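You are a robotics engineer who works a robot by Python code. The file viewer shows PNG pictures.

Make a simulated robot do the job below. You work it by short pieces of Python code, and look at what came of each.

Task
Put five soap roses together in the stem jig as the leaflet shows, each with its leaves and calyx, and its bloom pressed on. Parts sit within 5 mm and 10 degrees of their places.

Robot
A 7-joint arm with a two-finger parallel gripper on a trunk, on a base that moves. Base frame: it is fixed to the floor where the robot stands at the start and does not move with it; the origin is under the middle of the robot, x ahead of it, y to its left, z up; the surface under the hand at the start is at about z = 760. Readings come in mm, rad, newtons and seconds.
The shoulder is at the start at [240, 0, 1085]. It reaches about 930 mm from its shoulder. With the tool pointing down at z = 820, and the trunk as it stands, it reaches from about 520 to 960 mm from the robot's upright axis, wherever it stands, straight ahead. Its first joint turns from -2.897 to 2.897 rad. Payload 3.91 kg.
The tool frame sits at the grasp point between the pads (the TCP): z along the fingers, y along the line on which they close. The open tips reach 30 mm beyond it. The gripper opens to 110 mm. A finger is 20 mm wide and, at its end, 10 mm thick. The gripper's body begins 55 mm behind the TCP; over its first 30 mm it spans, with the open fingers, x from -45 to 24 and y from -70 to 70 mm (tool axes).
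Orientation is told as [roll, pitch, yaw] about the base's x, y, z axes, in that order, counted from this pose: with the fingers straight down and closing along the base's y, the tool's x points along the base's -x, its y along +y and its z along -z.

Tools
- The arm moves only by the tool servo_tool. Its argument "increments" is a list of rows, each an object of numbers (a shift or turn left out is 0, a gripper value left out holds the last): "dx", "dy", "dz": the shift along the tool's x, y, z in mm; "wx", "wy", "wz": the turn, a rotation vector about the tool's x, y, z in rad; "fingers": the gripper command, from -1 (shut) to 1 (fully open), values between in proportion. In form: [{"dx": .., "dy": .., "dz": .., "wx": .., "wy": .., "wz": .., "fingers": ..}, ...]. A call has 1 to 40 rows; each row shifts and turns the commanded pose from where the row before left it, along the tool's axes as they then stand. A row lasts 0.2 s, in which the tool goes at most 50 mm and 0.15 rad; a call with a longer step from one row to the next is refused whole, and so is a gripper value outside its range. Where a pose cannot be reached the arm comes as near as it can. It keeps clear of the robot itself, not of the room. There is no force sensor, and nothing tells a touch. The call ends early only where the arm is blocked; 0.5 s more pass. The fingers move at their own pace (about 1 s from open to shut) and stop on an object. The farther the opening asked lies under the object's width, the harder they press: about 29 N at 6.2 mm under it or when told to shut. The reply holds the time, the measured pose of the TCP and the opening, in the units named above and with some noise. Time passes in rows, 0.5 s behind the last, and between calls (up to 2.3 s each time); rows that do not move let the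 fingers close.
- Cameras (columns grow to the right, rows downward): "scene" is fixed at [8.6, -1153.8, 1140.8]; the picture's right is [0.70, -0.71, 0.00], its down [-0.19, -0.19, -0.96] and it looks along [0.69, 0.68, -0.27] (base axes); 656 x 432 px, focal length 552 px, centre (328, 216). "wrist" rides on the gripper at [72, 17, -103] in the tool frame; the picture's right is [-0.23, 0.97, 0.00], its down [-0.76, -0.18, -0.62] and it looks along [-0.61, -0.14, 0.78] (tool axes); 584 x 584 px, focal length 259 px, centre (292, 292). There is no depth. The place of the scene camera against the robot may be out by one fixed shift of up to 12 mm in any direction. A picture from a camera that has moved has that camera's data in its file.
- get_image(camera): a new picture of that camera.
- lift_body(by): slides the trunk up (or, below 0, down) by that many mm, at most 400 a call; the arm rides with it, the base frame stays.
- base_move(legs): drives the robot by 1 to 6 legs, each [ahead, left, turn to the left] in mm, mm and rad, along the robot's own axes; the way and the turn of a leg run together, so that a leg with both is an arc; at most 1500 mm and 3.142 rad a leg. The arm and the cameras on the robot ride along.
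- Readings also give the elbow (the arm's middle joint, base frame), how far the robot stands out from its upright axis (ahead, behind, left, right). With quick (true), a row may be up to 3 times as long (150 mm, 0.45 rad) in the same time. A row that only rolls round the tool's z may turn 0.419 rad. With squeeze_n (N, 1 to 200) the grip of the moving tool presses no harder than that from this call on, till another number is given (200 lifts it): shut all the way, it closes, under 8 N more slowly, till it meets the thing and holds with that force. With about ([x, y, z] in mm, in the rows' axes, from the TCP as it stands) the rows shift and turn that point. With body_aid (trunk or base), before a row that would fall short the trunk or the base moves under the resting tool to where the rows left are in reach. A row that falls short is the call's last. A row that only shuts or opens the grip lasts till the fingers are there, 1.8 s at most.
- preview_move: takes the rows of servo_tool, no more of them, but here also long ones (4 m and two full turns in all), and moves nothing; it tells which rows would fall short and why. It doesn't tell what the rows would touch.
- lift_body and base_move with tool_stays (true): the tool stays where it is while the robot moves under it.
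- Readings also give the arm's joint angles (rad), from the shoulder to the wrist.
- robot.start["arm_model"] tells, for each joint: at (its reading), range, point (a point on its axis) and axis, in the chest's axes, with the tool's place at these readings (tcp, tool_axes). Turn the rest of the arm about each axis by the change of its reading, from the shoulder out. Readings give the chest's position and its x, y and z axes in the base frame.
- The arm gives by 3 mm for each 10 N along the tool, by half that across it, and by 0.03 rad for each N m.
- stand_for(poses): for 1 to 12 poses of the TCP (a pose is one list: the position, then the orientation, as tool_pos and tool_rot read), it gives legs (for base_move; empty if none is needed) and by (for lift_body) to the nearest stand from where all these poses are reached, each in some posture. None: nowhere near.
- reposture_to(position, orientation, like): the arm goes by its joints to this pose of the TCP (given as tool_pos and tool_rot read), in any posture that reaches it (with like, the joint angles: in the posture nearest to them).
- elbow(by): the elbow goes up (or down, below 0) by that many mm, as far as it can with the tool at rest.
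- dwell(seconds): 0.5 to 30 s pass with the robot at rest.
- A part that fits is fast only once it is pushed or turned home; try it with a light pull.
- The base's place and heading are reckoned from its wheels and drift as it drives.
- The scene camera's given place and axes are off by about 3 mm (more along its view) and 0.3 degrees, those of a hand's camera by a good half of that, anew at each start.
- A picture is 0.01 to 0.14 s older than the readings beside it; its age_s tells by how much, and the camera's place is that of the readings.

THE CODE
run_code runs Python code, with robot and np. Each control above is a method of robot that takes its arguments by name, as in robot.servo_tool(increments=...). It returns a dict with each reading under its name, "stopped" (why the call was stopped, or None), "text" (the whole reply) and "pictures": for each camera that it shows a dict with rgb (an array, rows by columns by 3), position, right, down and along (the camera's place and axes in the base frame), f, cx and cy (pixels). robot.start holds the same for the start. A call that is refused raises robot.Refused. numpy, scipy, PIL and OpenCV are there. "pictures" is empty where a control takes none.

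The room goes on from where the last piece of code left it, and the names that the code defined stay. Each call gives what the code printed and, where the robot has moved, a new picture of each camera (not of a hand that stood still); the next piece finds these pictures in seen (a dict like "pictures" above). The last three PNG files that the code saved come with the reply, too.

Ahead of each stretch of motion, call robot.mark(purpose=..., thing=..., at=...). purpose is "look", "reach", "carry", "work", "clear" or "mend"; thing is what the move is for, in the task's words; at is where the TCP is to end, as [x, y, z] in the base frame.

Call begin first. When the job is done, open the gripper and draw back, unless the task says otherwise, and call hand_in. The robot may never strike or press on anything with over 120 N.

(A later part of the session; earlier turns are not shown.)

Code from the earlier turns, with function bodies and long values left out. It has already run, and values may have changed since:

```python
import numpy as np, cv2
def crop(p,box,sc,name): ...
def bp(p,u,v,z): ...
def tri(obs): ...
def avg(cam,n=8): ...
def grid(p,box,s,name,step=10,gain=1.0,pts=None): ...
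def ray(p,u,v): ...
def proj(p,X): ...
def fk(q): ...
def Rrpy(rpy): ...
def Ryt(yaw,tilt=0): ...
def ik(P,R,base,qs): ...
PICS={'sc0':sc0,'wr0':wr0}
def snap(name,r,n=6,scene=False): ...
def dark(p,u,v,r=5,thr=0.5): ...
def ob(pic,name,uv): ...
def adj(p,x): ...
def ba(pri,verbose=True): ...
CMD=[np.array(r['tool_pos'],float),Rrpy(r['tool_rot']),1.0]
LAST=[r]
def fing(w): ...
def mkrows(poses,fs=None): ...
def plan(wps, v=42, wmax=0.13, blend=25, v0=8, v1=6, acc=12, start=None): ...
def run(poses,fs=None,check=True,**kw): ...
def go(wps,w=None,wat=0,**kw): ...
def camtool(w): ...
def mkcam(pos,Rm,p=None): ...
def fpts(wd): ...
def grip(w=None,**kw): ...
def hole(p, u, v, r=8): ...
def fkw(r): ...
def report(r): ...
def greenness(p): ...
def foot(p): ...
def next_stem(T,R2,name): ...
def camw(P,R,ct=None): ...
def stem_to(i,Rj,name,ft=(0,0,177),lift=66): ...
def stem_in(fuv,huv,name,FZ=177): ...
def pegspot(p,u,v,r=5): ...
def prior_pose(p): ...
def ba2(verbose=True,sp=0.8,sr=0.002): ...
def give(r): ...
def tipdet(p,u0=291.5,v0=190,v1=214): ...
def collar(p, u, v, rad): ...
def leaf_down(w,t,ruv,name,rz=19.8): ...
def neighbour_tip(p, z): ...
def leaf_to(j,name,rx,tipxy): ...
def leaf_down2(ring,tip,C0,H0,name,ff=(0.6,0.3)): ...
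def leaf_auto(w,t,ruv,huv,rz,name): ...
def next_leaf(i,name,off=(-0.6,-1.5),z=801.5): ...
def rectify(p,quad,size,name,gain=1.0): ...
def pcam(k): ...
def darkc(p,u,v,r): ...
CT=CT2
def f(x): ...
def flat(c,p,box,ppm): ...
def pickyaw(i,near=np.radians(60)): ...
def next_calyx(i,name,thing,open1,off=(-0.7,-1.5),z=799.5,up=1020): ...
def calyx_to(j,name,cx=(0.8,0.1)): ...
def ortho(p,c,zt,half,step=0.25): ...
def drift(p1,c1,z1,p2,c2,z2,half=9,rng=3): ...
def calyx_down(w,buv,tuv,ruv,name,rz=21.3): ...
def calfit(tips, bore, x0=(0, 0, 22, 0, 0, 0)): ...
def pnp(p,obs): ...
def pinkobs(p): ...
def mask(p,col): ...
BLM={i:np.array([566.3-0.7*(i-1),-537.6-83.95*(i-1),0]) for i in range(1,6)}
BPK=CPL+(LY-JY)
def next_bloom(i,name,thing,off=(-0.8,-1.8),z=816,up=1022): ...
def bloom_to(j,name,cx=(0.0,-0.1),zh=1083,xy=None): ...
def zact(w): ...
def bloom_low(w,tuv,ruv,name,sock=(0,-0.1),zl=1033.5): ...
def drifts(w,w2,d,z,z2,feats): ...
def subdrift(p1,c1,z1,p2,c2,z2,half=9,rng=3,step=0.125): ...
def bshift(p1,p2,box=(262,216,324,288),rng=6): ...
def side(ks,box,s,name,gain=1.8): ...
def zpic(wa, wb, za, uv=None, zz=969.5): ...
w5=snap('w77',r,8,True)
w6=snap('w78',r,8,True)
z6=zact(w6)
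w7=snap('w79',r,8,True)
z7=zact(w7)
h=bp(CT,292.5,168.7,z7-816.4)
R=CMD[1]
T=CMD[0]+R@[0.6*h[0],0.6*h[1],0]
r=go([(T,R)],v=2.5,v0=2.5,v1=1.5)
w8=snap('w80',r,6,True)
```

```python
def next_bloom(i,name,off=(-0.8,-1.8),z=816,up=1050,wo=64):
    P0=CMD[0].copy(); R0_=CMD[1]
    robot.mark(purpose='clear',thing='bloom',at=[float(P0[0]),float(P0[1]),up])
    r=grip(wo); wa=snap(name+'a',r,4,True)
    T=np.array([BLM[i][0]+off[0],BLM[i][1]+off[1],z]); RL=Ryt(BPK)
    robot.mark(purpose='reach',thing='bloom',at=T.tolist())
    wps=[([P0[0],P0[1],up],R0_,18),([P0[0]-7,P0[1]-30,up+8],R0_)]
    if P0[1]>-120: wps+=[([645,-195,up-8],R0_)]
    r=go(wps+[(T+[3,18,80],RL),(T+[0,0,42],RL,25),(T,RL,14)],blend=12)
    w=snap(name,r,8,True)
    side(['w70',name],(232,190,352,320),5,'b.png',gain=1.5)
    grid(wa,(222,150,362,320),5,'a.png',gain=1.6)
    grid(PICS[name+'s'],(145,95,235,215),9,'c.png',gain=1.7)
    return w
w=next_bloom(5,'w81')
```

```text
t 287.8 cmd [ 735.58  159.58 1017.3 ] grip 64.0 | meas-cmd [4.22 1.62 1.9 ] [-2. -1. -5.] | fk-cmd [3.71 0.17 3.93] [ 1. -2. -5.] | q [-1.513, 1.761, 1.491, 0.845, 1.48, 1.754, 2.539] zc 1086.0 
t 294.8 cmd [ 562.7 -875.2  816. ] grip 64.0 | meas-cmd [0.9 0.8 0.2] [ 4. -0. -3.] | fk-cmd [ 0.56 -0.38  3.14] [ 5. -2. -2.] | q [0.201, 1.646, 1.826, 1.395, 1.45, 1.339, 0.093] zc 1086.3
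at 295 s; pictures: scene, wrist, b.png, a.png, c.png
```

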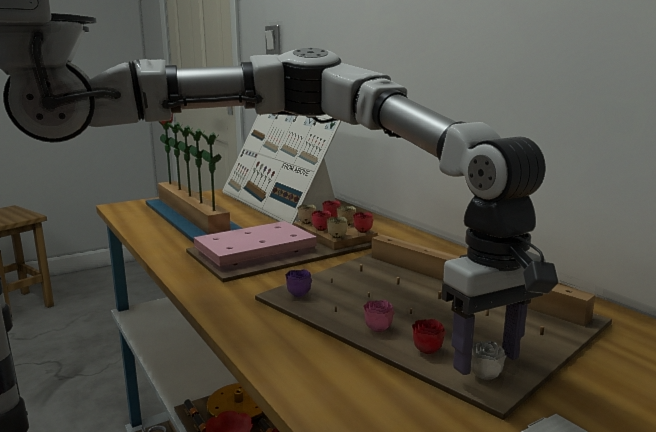

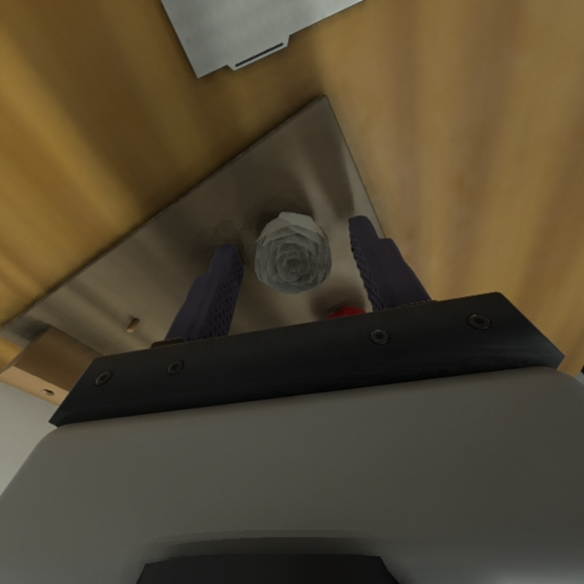

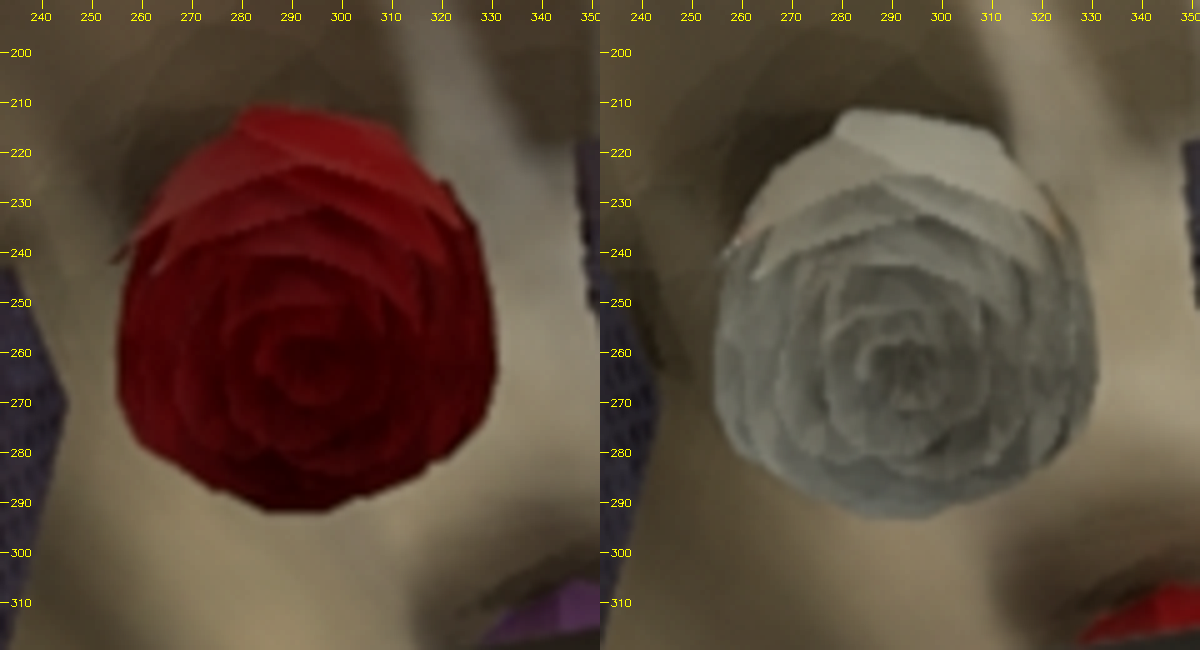

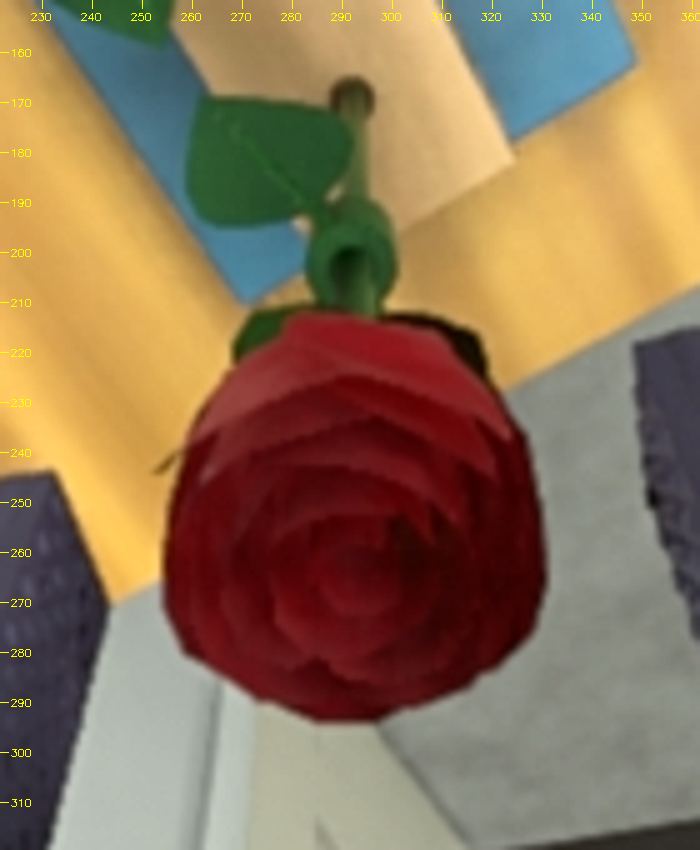

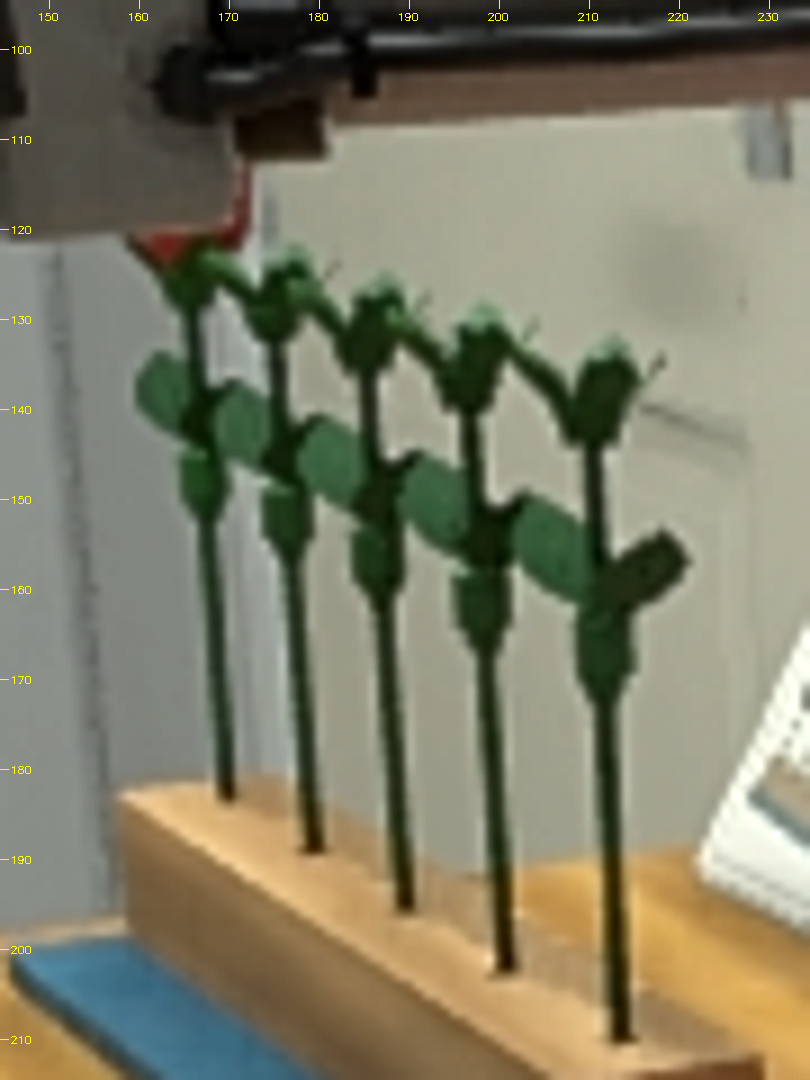

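```python
def take_bloom(name):
    r=grip(None,squeeze_n=16); wg=snap(name+'g',r,8)
    P0=CMD[0].copy(); R=CMD[1]
    robot.mark(purpose='carry',thing='bloom',at=[float(P0[0]),float(P0[1]),878])
    r=go([(P0+[0,0,14],R,6),(P0+[0,0,62],R,22)],blend=2,v0=4,v1=8)
    wl=snap(name+'l',r,10)
    print('moved on gripping',bshift(PICS[name],wg),'on lifting',bshift(wg,wl),'z',zact(wg),zact(wl))
    side([name+'g',name+'l'],(232,180,352,310),5,'a.png',gain=1.5)
    grid(wl,(277,185,307,215),20,'b.png',gain=1.5,step=5)
take_bloom('w81')
```

```text
t 296.4 cmd [ 562.7 -875.2  816. ] grip 42.0 | meas-cmd [0.8 0.9 0.2] [ 4. -0. -3.] | fk-cmd [ 0.07 -0.15  2.22] [ 6. -0. -2.] | q [0.201, 1.644, 1.826, 1.395, 1.45, 1.339, 0.093] zc 1086.3 
t 298.0 cmd [ 562.7 -875.2  878. ] grip 42.0 | meas-cmd [2.  3.  2.4] [ 4. -0. -3.] | fk-cmd [0.41 0.89 3.41] [ 5. -3. -2.] | q [0.182, 1.73, 1.759, 1.417, 1.384, 1.417, 0.096] zc 1086.3 
moved on gripping (array([0.38, 0.12]), 0.88) on lifting (array([0., 0.]), 0.85) z 816.4489615844619 880.478861710028
at 298 s; pictures: scene, wrist, a.png, b.png
```

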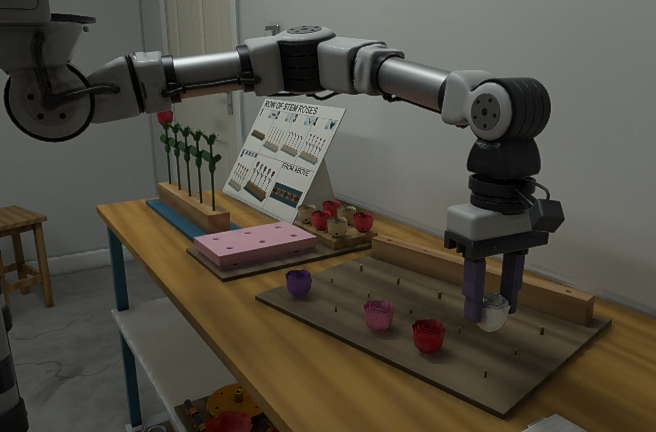

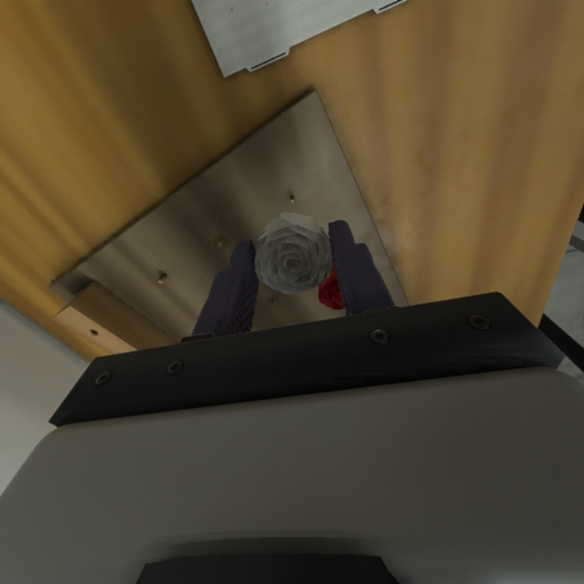

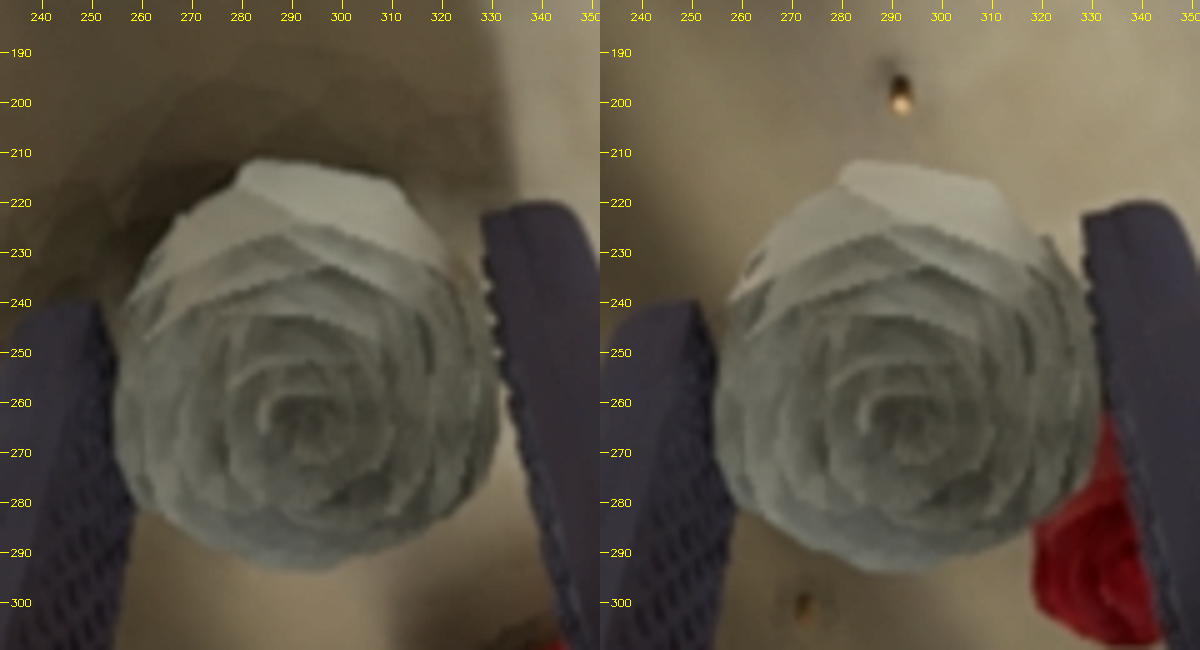

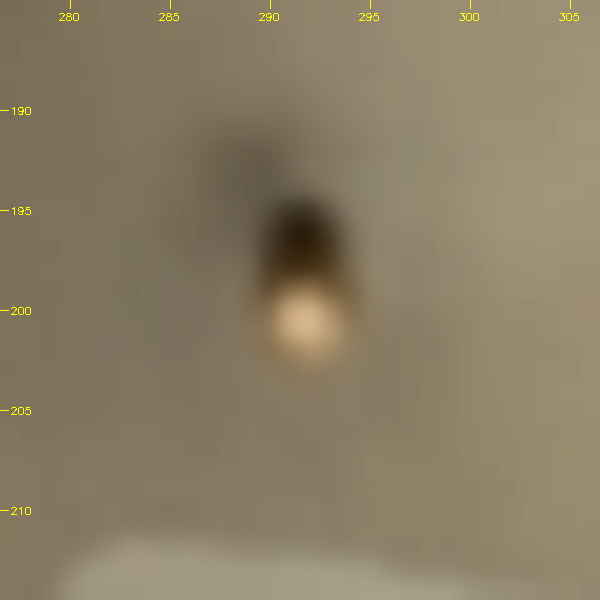

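```python
wg,wl=PICS['w81g'],PICS['w81l']; z1,z2=zact(wg),zact(wl)
for nm,uv,zz,half in [('corner',(326,96),767,8),('g5',(130,330),780.2,5)]:
    c=bp(CT,*uv,z1-zz); print(nm,subdrift(wg,c,z1-zz,wl,c,z2-zz,half=half))
print(bp(CT,291.8,200.6,z2-776.4))
w=bloom_to(4,'w82',zh=1082,xy=(718.2,80.7)); print(give(LAST[0]),zact(w))
```

```text
corner (array([1.62, 0.5 , 0.  ]), 0.8653386831283569)
g5 (array([ 0.75, -1.  ,  0.  ]), 0.9409670233726501)
[  0.78  -0.11 104.08]
t 303.8 cmd [ 718.11   80.75 1082.  ] grip 42.0 | meas-cmd [2.09 1.95 1.5 ] [-1. -6. -6.] | fk-cmd [ 2.88 -0.48  2.74] [-0. -7. -6.] | q [-1.644, 1.826, 1.363, 1.203, 1.398, 1.845, 2.278] zc 1086.3 
2.7412178815554853 1083.5815602116768
at 304 s; pictures: scene, wrist, a.png, b.png, c.png
```

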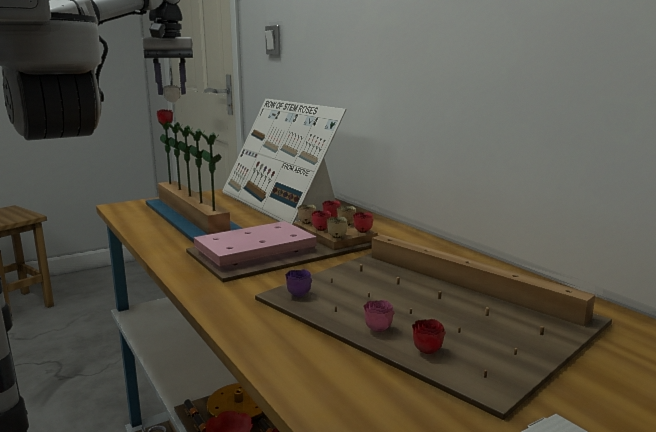

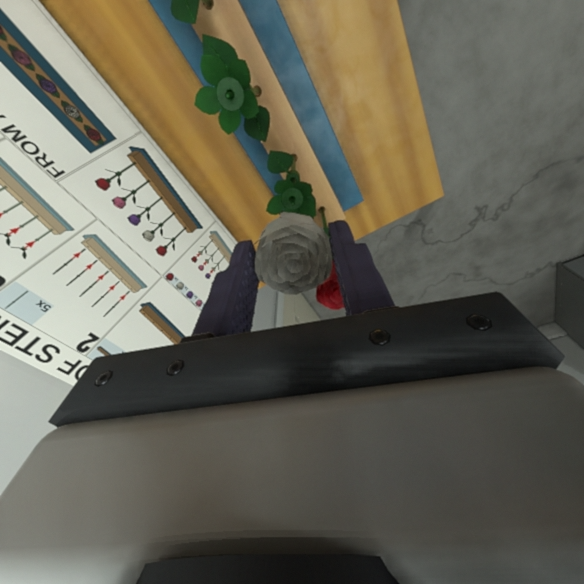

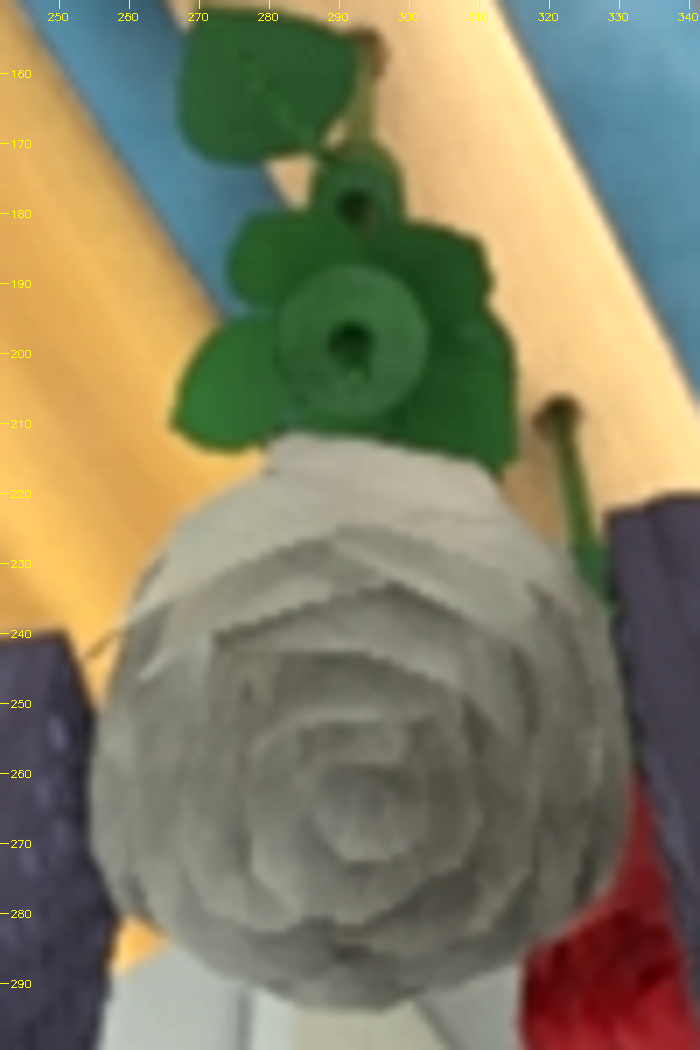

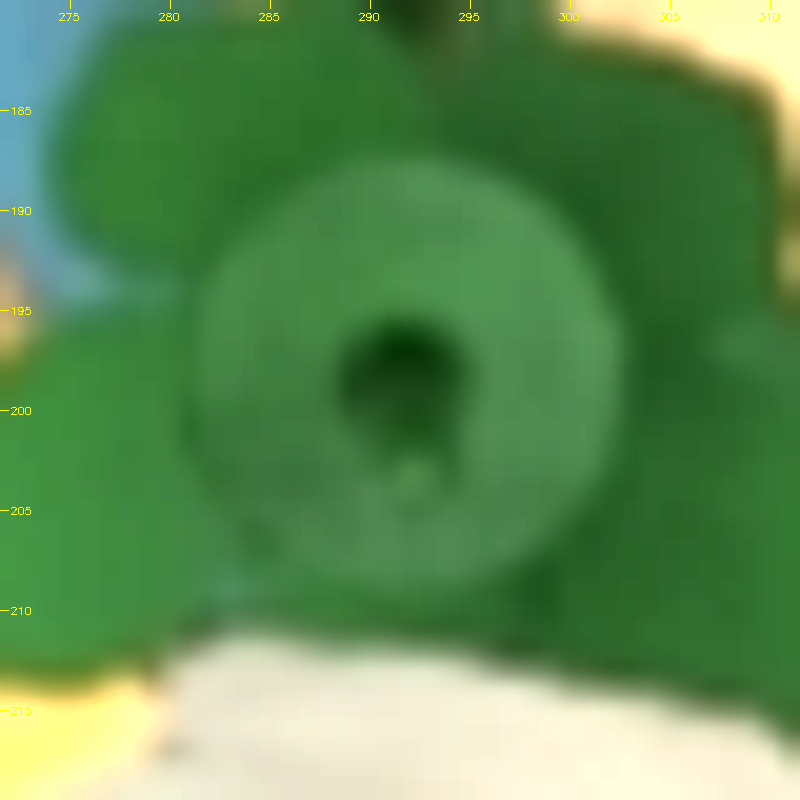

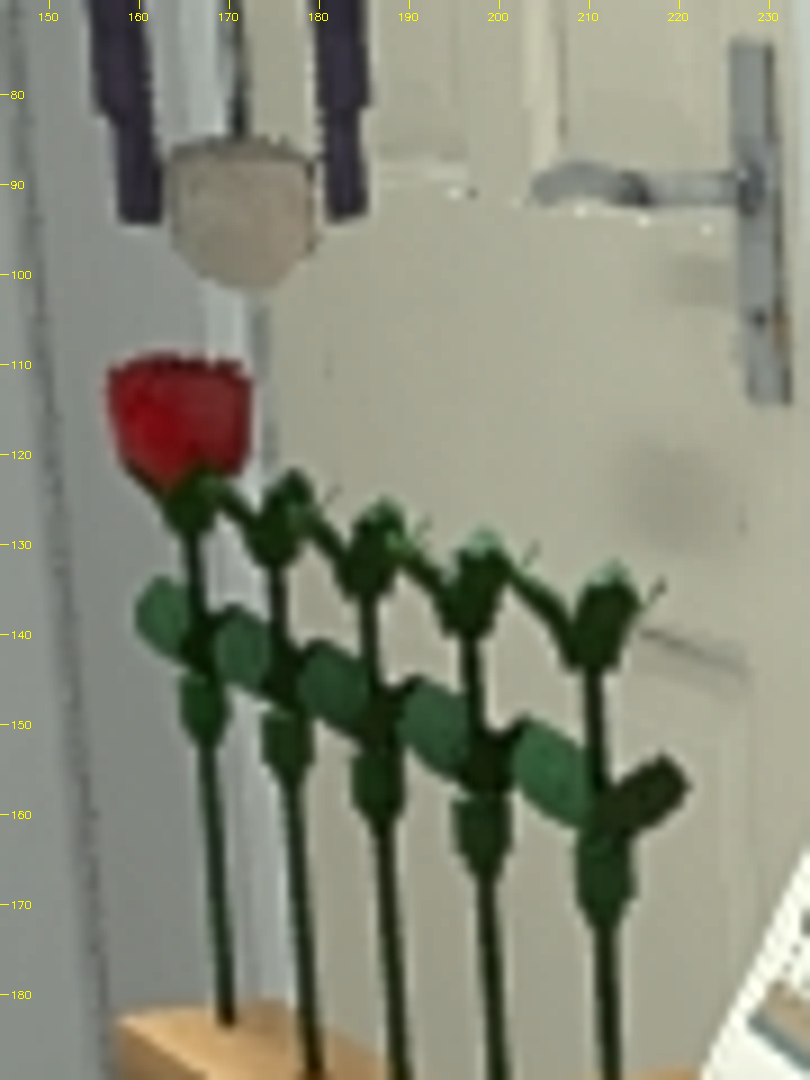

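```python
w=PICS['w82']; z=zact(w); print('hub',bp(CT,291.8,198.4,z-969.5))
w2,rg,d,z,z2=bloom_low(w,(292.2,203.7),(292.4,179.5),'w83',sock=(-0.2,-0.1),zl=1032)
def drifts(w,w2,d,z,z2,feats):
    out=[]
    for nm,uv,zz,half in feats:
        c=bp(CT,*uv,z-zz); e,q=subdrift(w,c,z-zz,w2,c-d,z2-zz,half=half,rng=3); print(nm,np.round(c,1),e[:2],round(q,3)); out.append(e)
    return out
o=drifts(w,w2,d,z,z2,[('hub3',(229,94),969.5,11),('ringfront',(292.5,175),918.6,4),('leaf',(276,160),935,13),('hole4',(294,156),816.4,4)])
def hubview(w2,z2,c=(0,-0.1),name='b.png'):
    a=np.linspace(0,2*np.pi,24,endpoint=False)
    grid(w2,(272,180,312,220),20,name,gain=2.2,step=5,pts=list(proj(CT,np.c_[9.35*np.cos(a)+c[0],9.35*np.sin(a)+c[1],0*a+z2-969.5]))+list(proj(CT,np.c_[6.5*np.cos(a)+c[0],6.5*np.sin(a)+c[1],0*a+z2-918.6])))
hubview(w2,z2)
```

```text
hub [ -0.82  -0.47 114.08]
z 1083.5815602116768 tip [ -1.02  -0.2  102.08] ring [  0.25   0.41 164.98] shift [-0.82 -0.1   0.  ]
t 305.3 cmd [ 718.63   81.4  1032.  ] grip 42.0 | meas-cmd [1.57 1.7  1.5 ] [-1. -6. -6.] | fk-cmd [2.33 0.19 1.73] [-2. -5. -5.] | q [-1.672, 1.756, 1.403, 1.276, 1.436, 1.778, 2.253] zc 1086.3 
z2 1033.1514713769718 give 1.732104742365891
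hub3 [ 76.3 -25.6 114.1] [ 0.5  -0.75] 0.947
ringfront [  4.3   1.5 165. ] [ 0.75 -0.62] 0.927
leaf [ 23.9  -9.1 148.6] [0.62 0.  ] 0.902
hole4 [  0.9   2.9 267.2] [ 1.  -0.5] 0.969
at 305 s; pictures: scene, wrist, a.png, c.png, b.png
```

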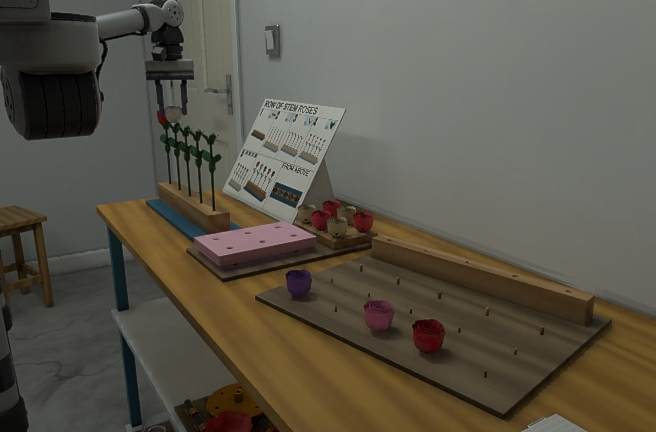

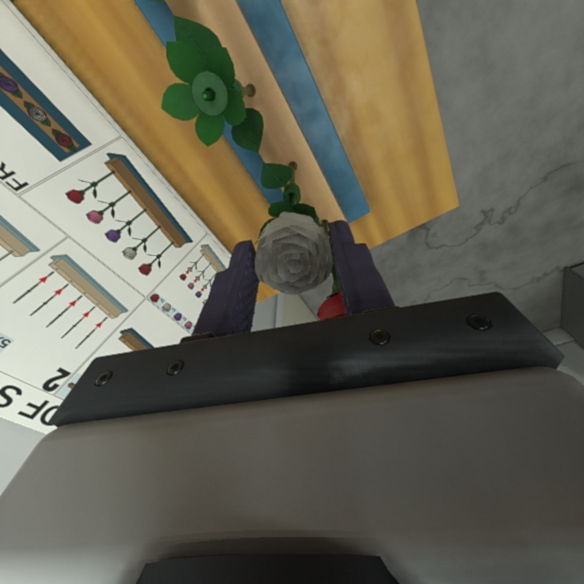

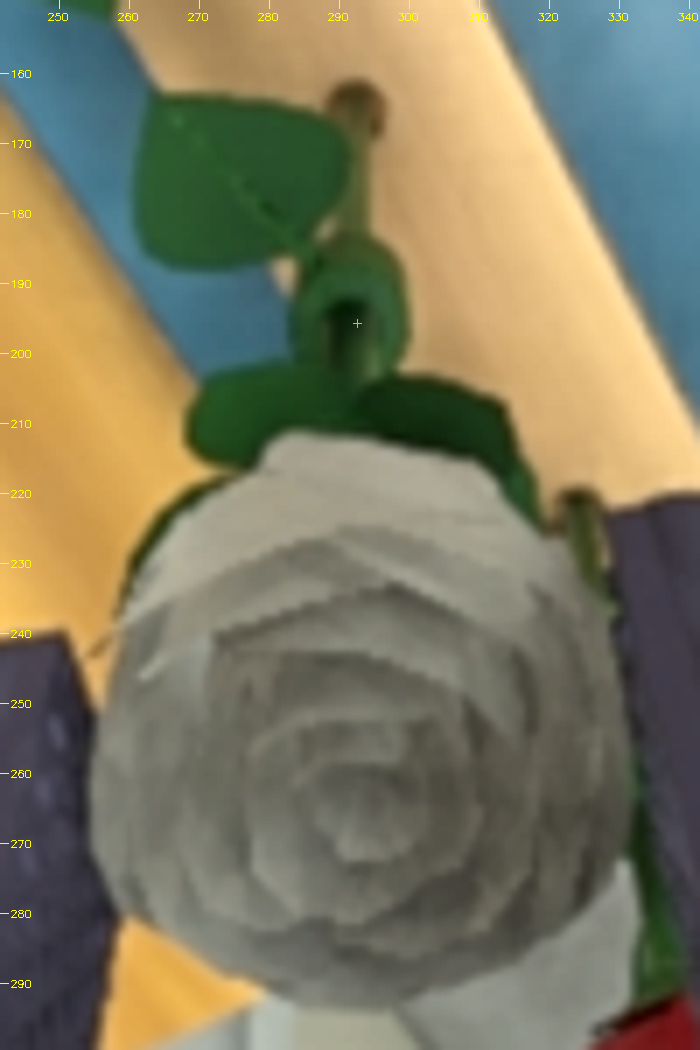

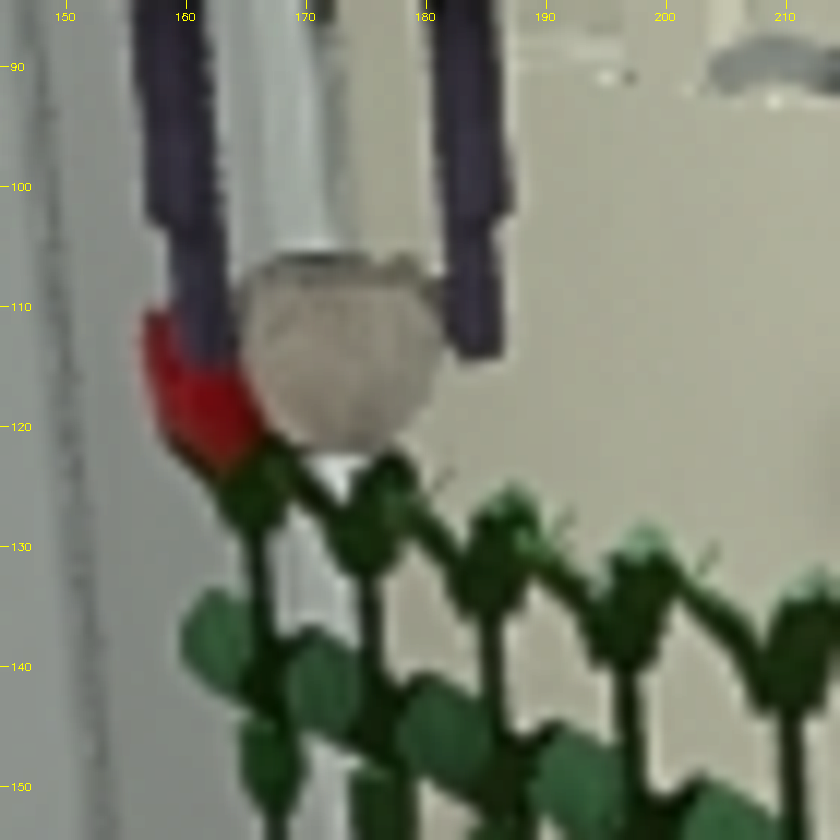

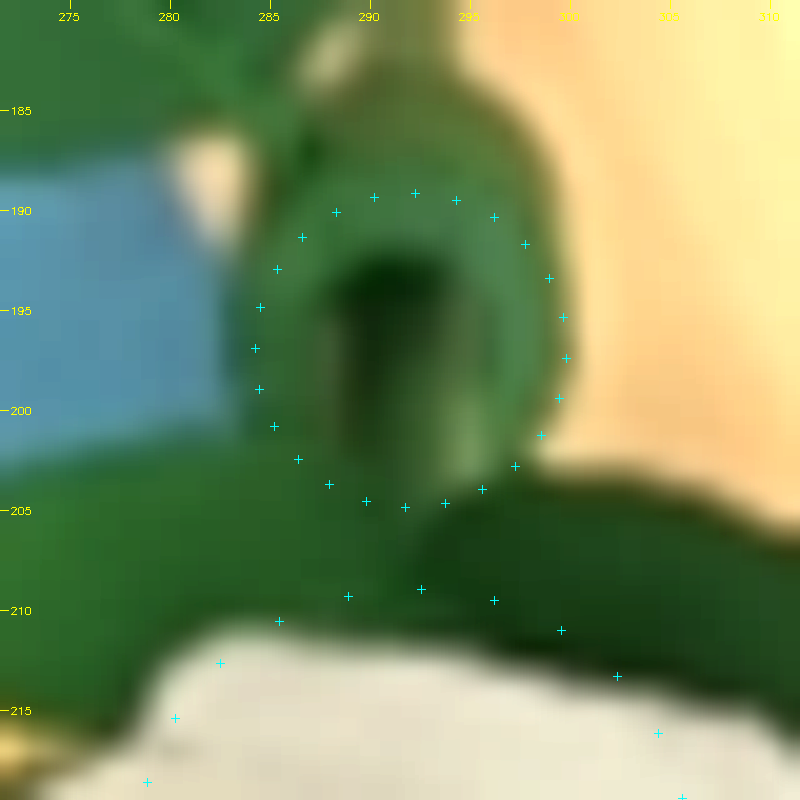

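```python
def bloom_in(w2,e,name,zpress):
    R=CMD[1]; T=CMD[0]+R@np.array([e[0],e[1],0]); g0=give(LAST[0]); z2=zact(w2)
    robot.mark(purpose='work',thing='bloom',at=[float(T[0]),float(T[1]),zpress])
    r=go([(T+[0,0,-1.2],R,1.5),(T+[0,0,-8.5],R,2.5)],blend=0.5,v0=1.5,v1=2.5)
    w3=snap(name,r,6,True); z3=zact(w3); b,q=bshift(w2,w3); print('entered: z',z3,'dz',z3-z2,'give',give(r)-g0,'bloom moved',b,q)
    PICS['_2']=w2
    if z2-z3<5.5 or np.abs(b).max()>1.2:
        side(['_2',name],(242,150,342,300),6,'a.png'); grid(PICS[name+'s'],(145,95,235,175),10,'b.png',gain=1.7); raise RuntimeError('caught at the tip?')
    r=go([([T[0],T[1],zpress],R)],v=2.5,v0=2.5,v1=1.5)
    w4=snap(name+'p',r,8,True); print('pressed: z',zact(w4),'give',give(r)-g0,'bloom moved',bshift(w3,w4))
    side(['w78',name+'p'],(242,150,342,300),6,'a.png'); grid(PICS[name+'ps'],(145,95,235,175),10,'b.png',gain=1.7)
    return w4
w4=bloom_in(w2,(0.55,-0.5),'w84',1011)
```

```text
t 306.3 cmd [ 718.77   80.68 1023.5 ] grip 42.0 | meas-cmd [3.43 0.22 1.3 ] [-1. -6. -6.] | fk-cmd [2.76 0.29 1.98] [-2. -5. -3.] | q [-1.674, 1.745, 1.41, 1.286, 1.443, 1.768, 2.246] zc 1086.2 
entered: z 1025.193435450171 dz -7.958035926800903 give 0.249326939098637 bloom moved [ 0.12 -0.12] 0.73
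t 308.0 cmd [ 718.77   80.68 1011.  ] grip 42.0 | meas-cmd [2.83 1.52 8.4 ] [ 3. -5. -5.] | fk-cmd [3.4  0.04 8.17] [ 5. -5. -4.] | q [-1.677, 1.737, 1.417, 1.299, 1.454, 1.756, 2.241] zc 1086.7 
pressed: z 1019.1989809460731 give 6.4389363813977525 bloom moved (array([-0.12,  0.12]), 0.87)
at 308 s; pictures: scene, wrist, a.png, b.png
```

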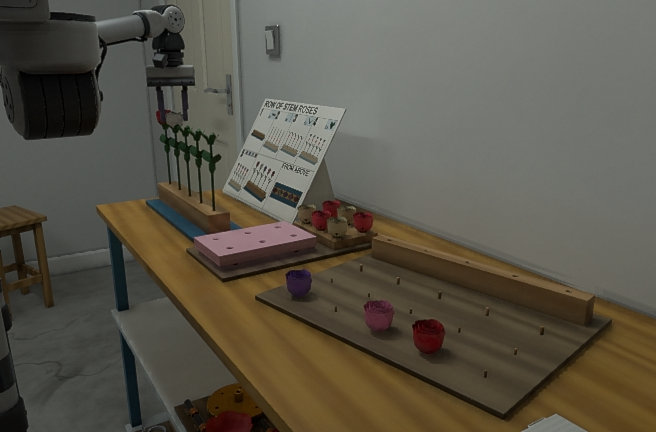

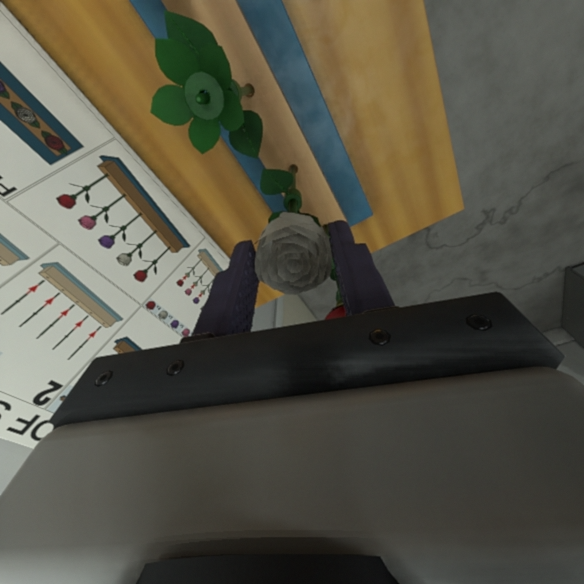

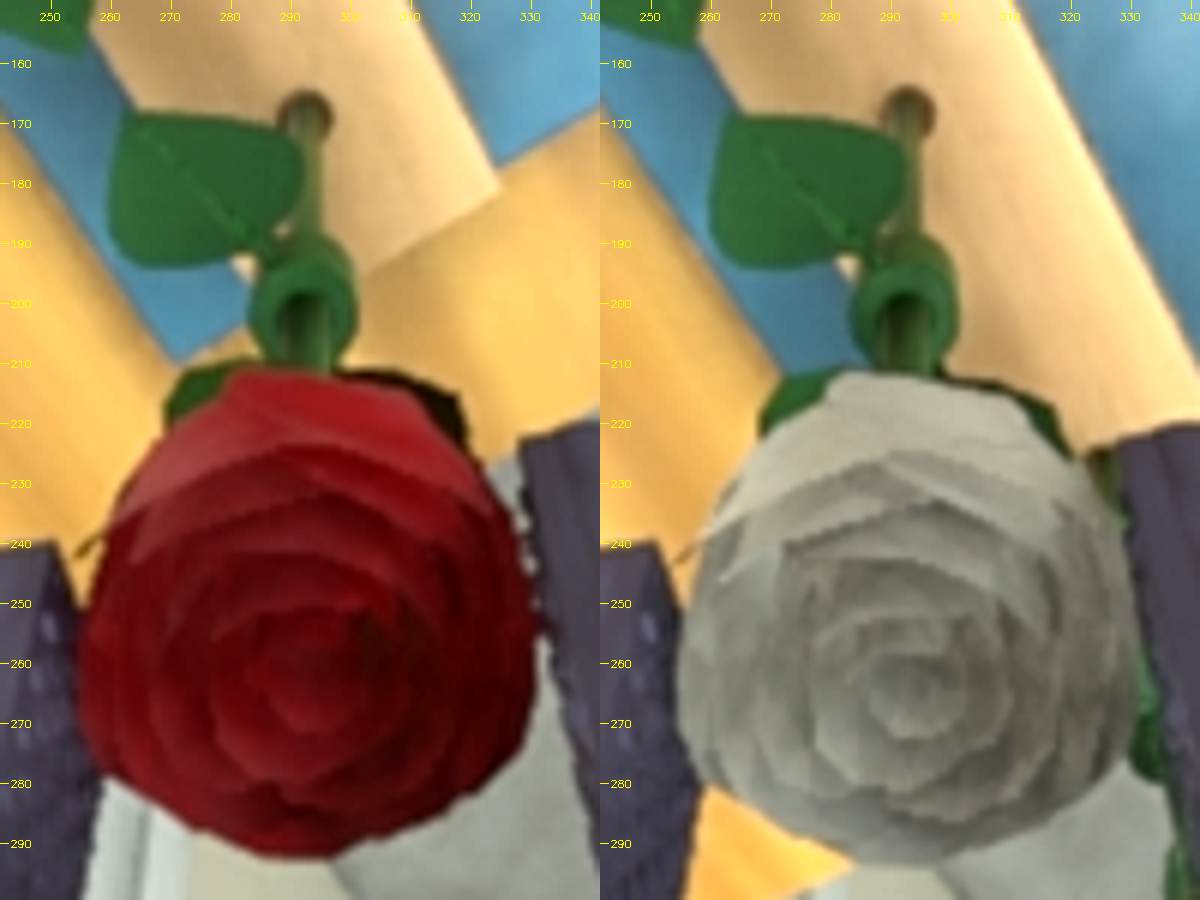

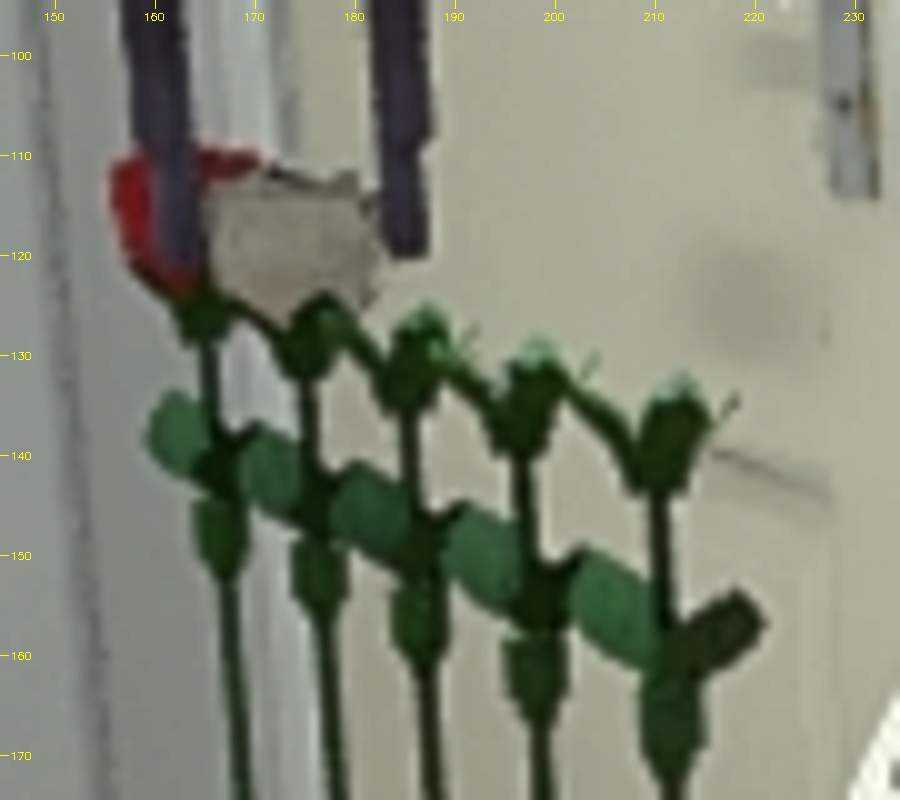

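```python
def pull_check(wp,name,lat=(0,0),free=1.7):
    zs=zact(wp); R=CMD[1]; T=CMD[0].copy(); T[2]=zs-free+5
    r=go([(T,R)],v=4,v0=4,v1=2)
    w7=snap(name,r,8,True); z7=zact(w7)
    rb,q=bshift(wp,w7,(284,190,301,208),5); lb,ql=bshift(wp,w7,(258,166,285,196),5)
    print('lifted',z7-zs,'bloom',bshift(wp,w7),'ring',rb,q,'leaf',lb,ql)
    PICS['_p']=wp
    side(['_p',name],(242,150,342,300),6,'a.png')
    if abs(rb[1])>0.9 and abs(lb[1])>0.9: raise RuntimeError('stem did not follow')
    T=CMD[0]+R@np.array([lat[0],lat[1],0]); T[2]=zs-free-0.8
    r=go([(T,R)],v=2.5,v0=2.5,v1=1.5)
    w8=snap(name+'d',r,6,True); print('down: z',zact(w8),'give',give(r))
    side([name+'s',name+'ds'],(145,100,235,185),7,'b.png')
    side(['w80',name+'d'],(262,150,322,230),10,'c.png')
pull_check(w4,'w85',lat=(0,0.3))
```

```text
t 309.0 cmd [ 718.77   80.68 1022.5 ] grip 42.0 | meas-cmd [2.03 1.82 1.7 ] [ 1. -4. -5.] | fk-cmd [2.13 0.32 2.64] [ 1. -4. -3.] | q [-1.677, 1.745, 1.412, 1.292, 1.445, 1.765, 2.244] zc 1086.8 
lifted 4.880745353654902 bloom (array([0., 0.]), 0.96) ring [-0.25 -0.12] 0.74 leaf [0.12 0.12] 0.96
t 309.8 cmd [ 718.51   80.83 1016.7 ] grip 42.0 | meas-cmd [2.89 2.57 3.  ] [ 1. -4. -5.] | fk-cmd [3.42 0.   4.02] [ 0. -7. -5.] | q [-1.677, 1.738, 1.415, 1.295, 1.449, 1.758, 2.244] zc 1086.9 
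down: z 1019.7933420499163 give 4.015104889124473
at 310 s; pictures: scene, wrist, a.png, b.png, c.png
```

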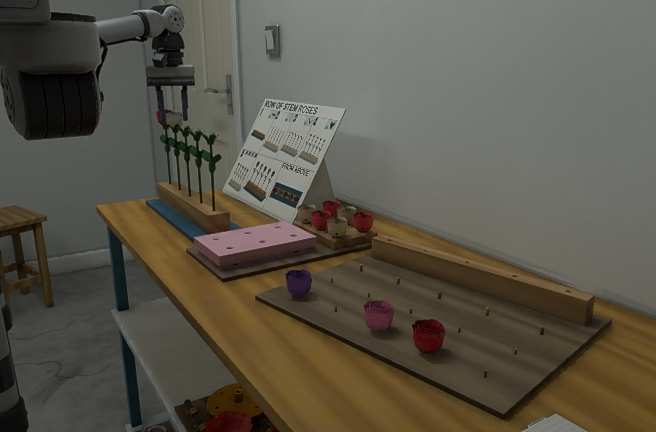

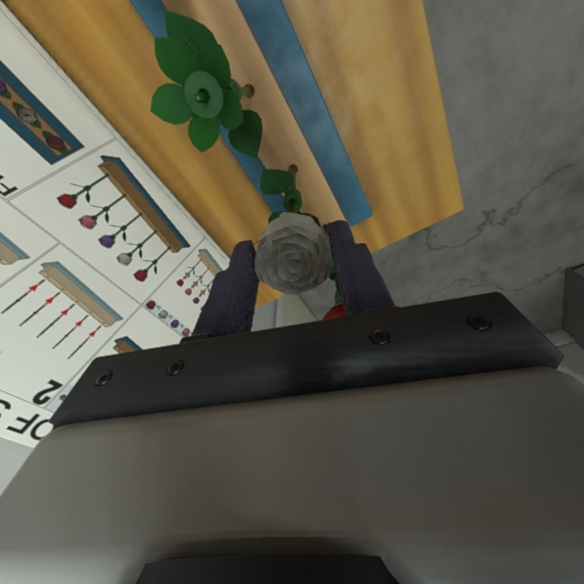

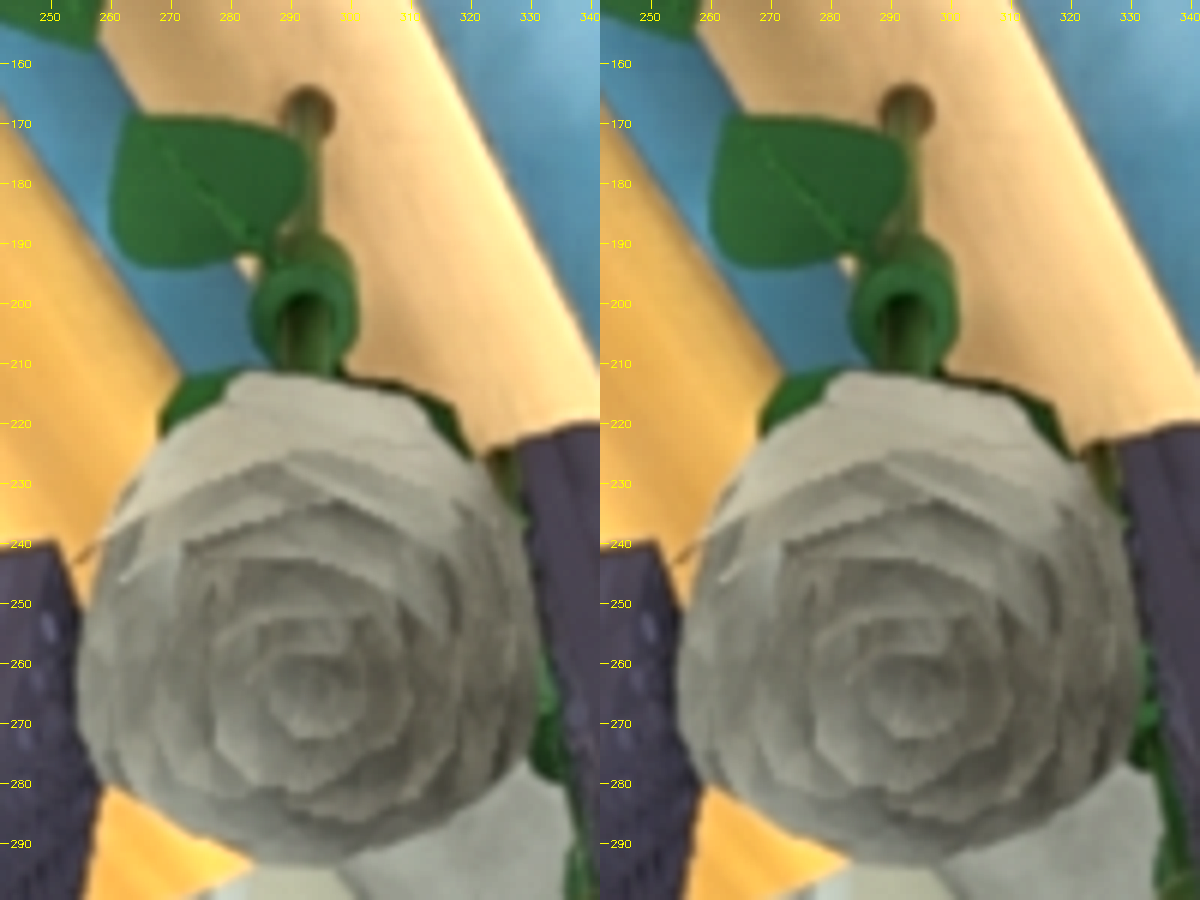

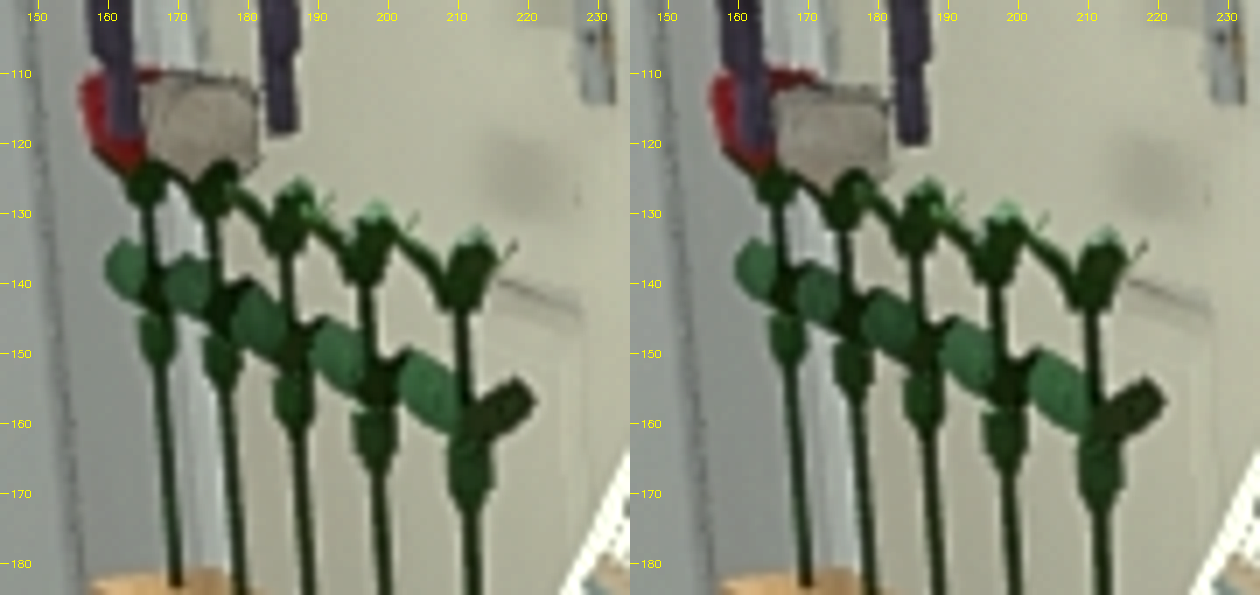

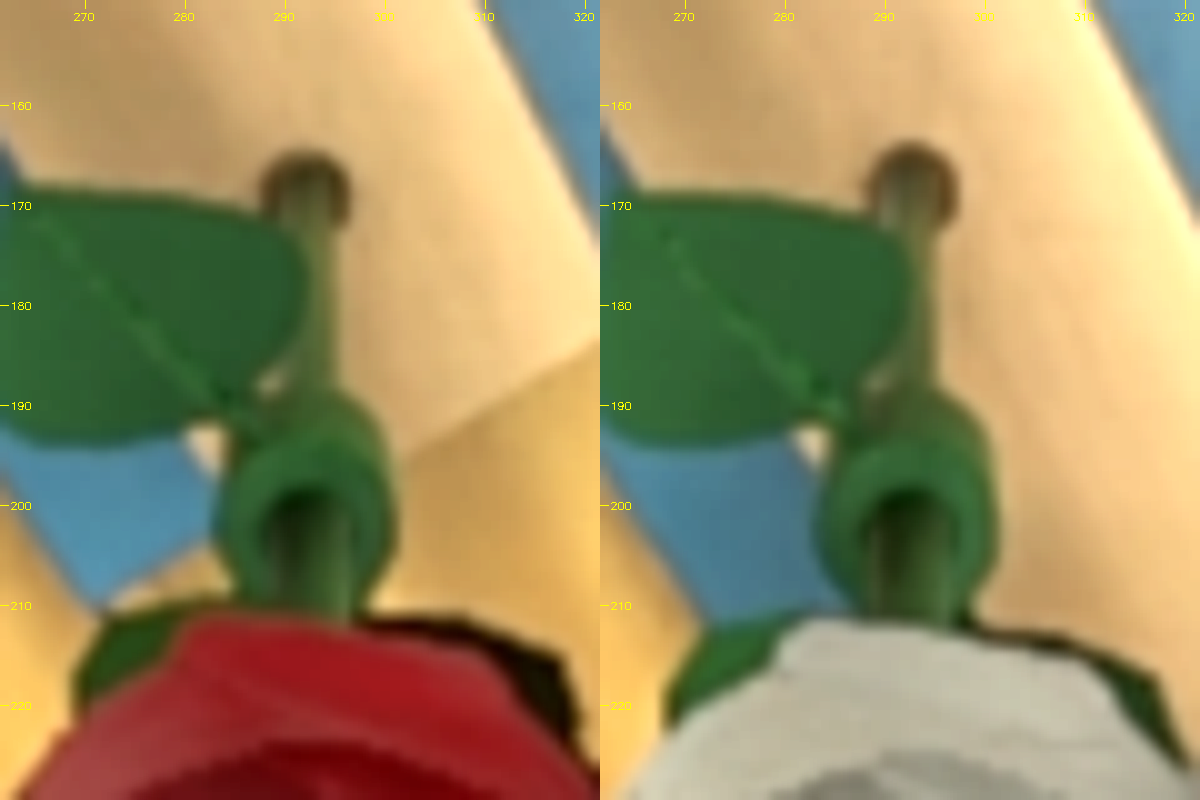

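```python
w=next_bloom(1,'w86')
```

```text
t 310.6 cmd [ 718.51   80.83 1016.7 ] grip 64.1 | meas-cmd [3.29 1.77 2.6 ] [ 1. -4. -5.] | fk-cmd [2.39 0.58 3.12] [ 2. -4. -4.] | q [-1.679, 1.738, 1.417, 1.297, 1.45, 1.758, 2.244] zc 1086.8 
t 315.8 cmd [ 565.5 -539.4  816. ] grip 64.1 | meas-cmd [0.9 1.2 1.4] [ 2.  2. -1.] | fk-cmd [1.7  0.14 1.42] [ 3. -1. -3.] | q [-0.73, 1.775, 1.862, 2.363, 1.632, 1.225, 0.052] zc 1084.4
at 316 s; pictures: scene, wrist, b.png, a.png, c.png
```

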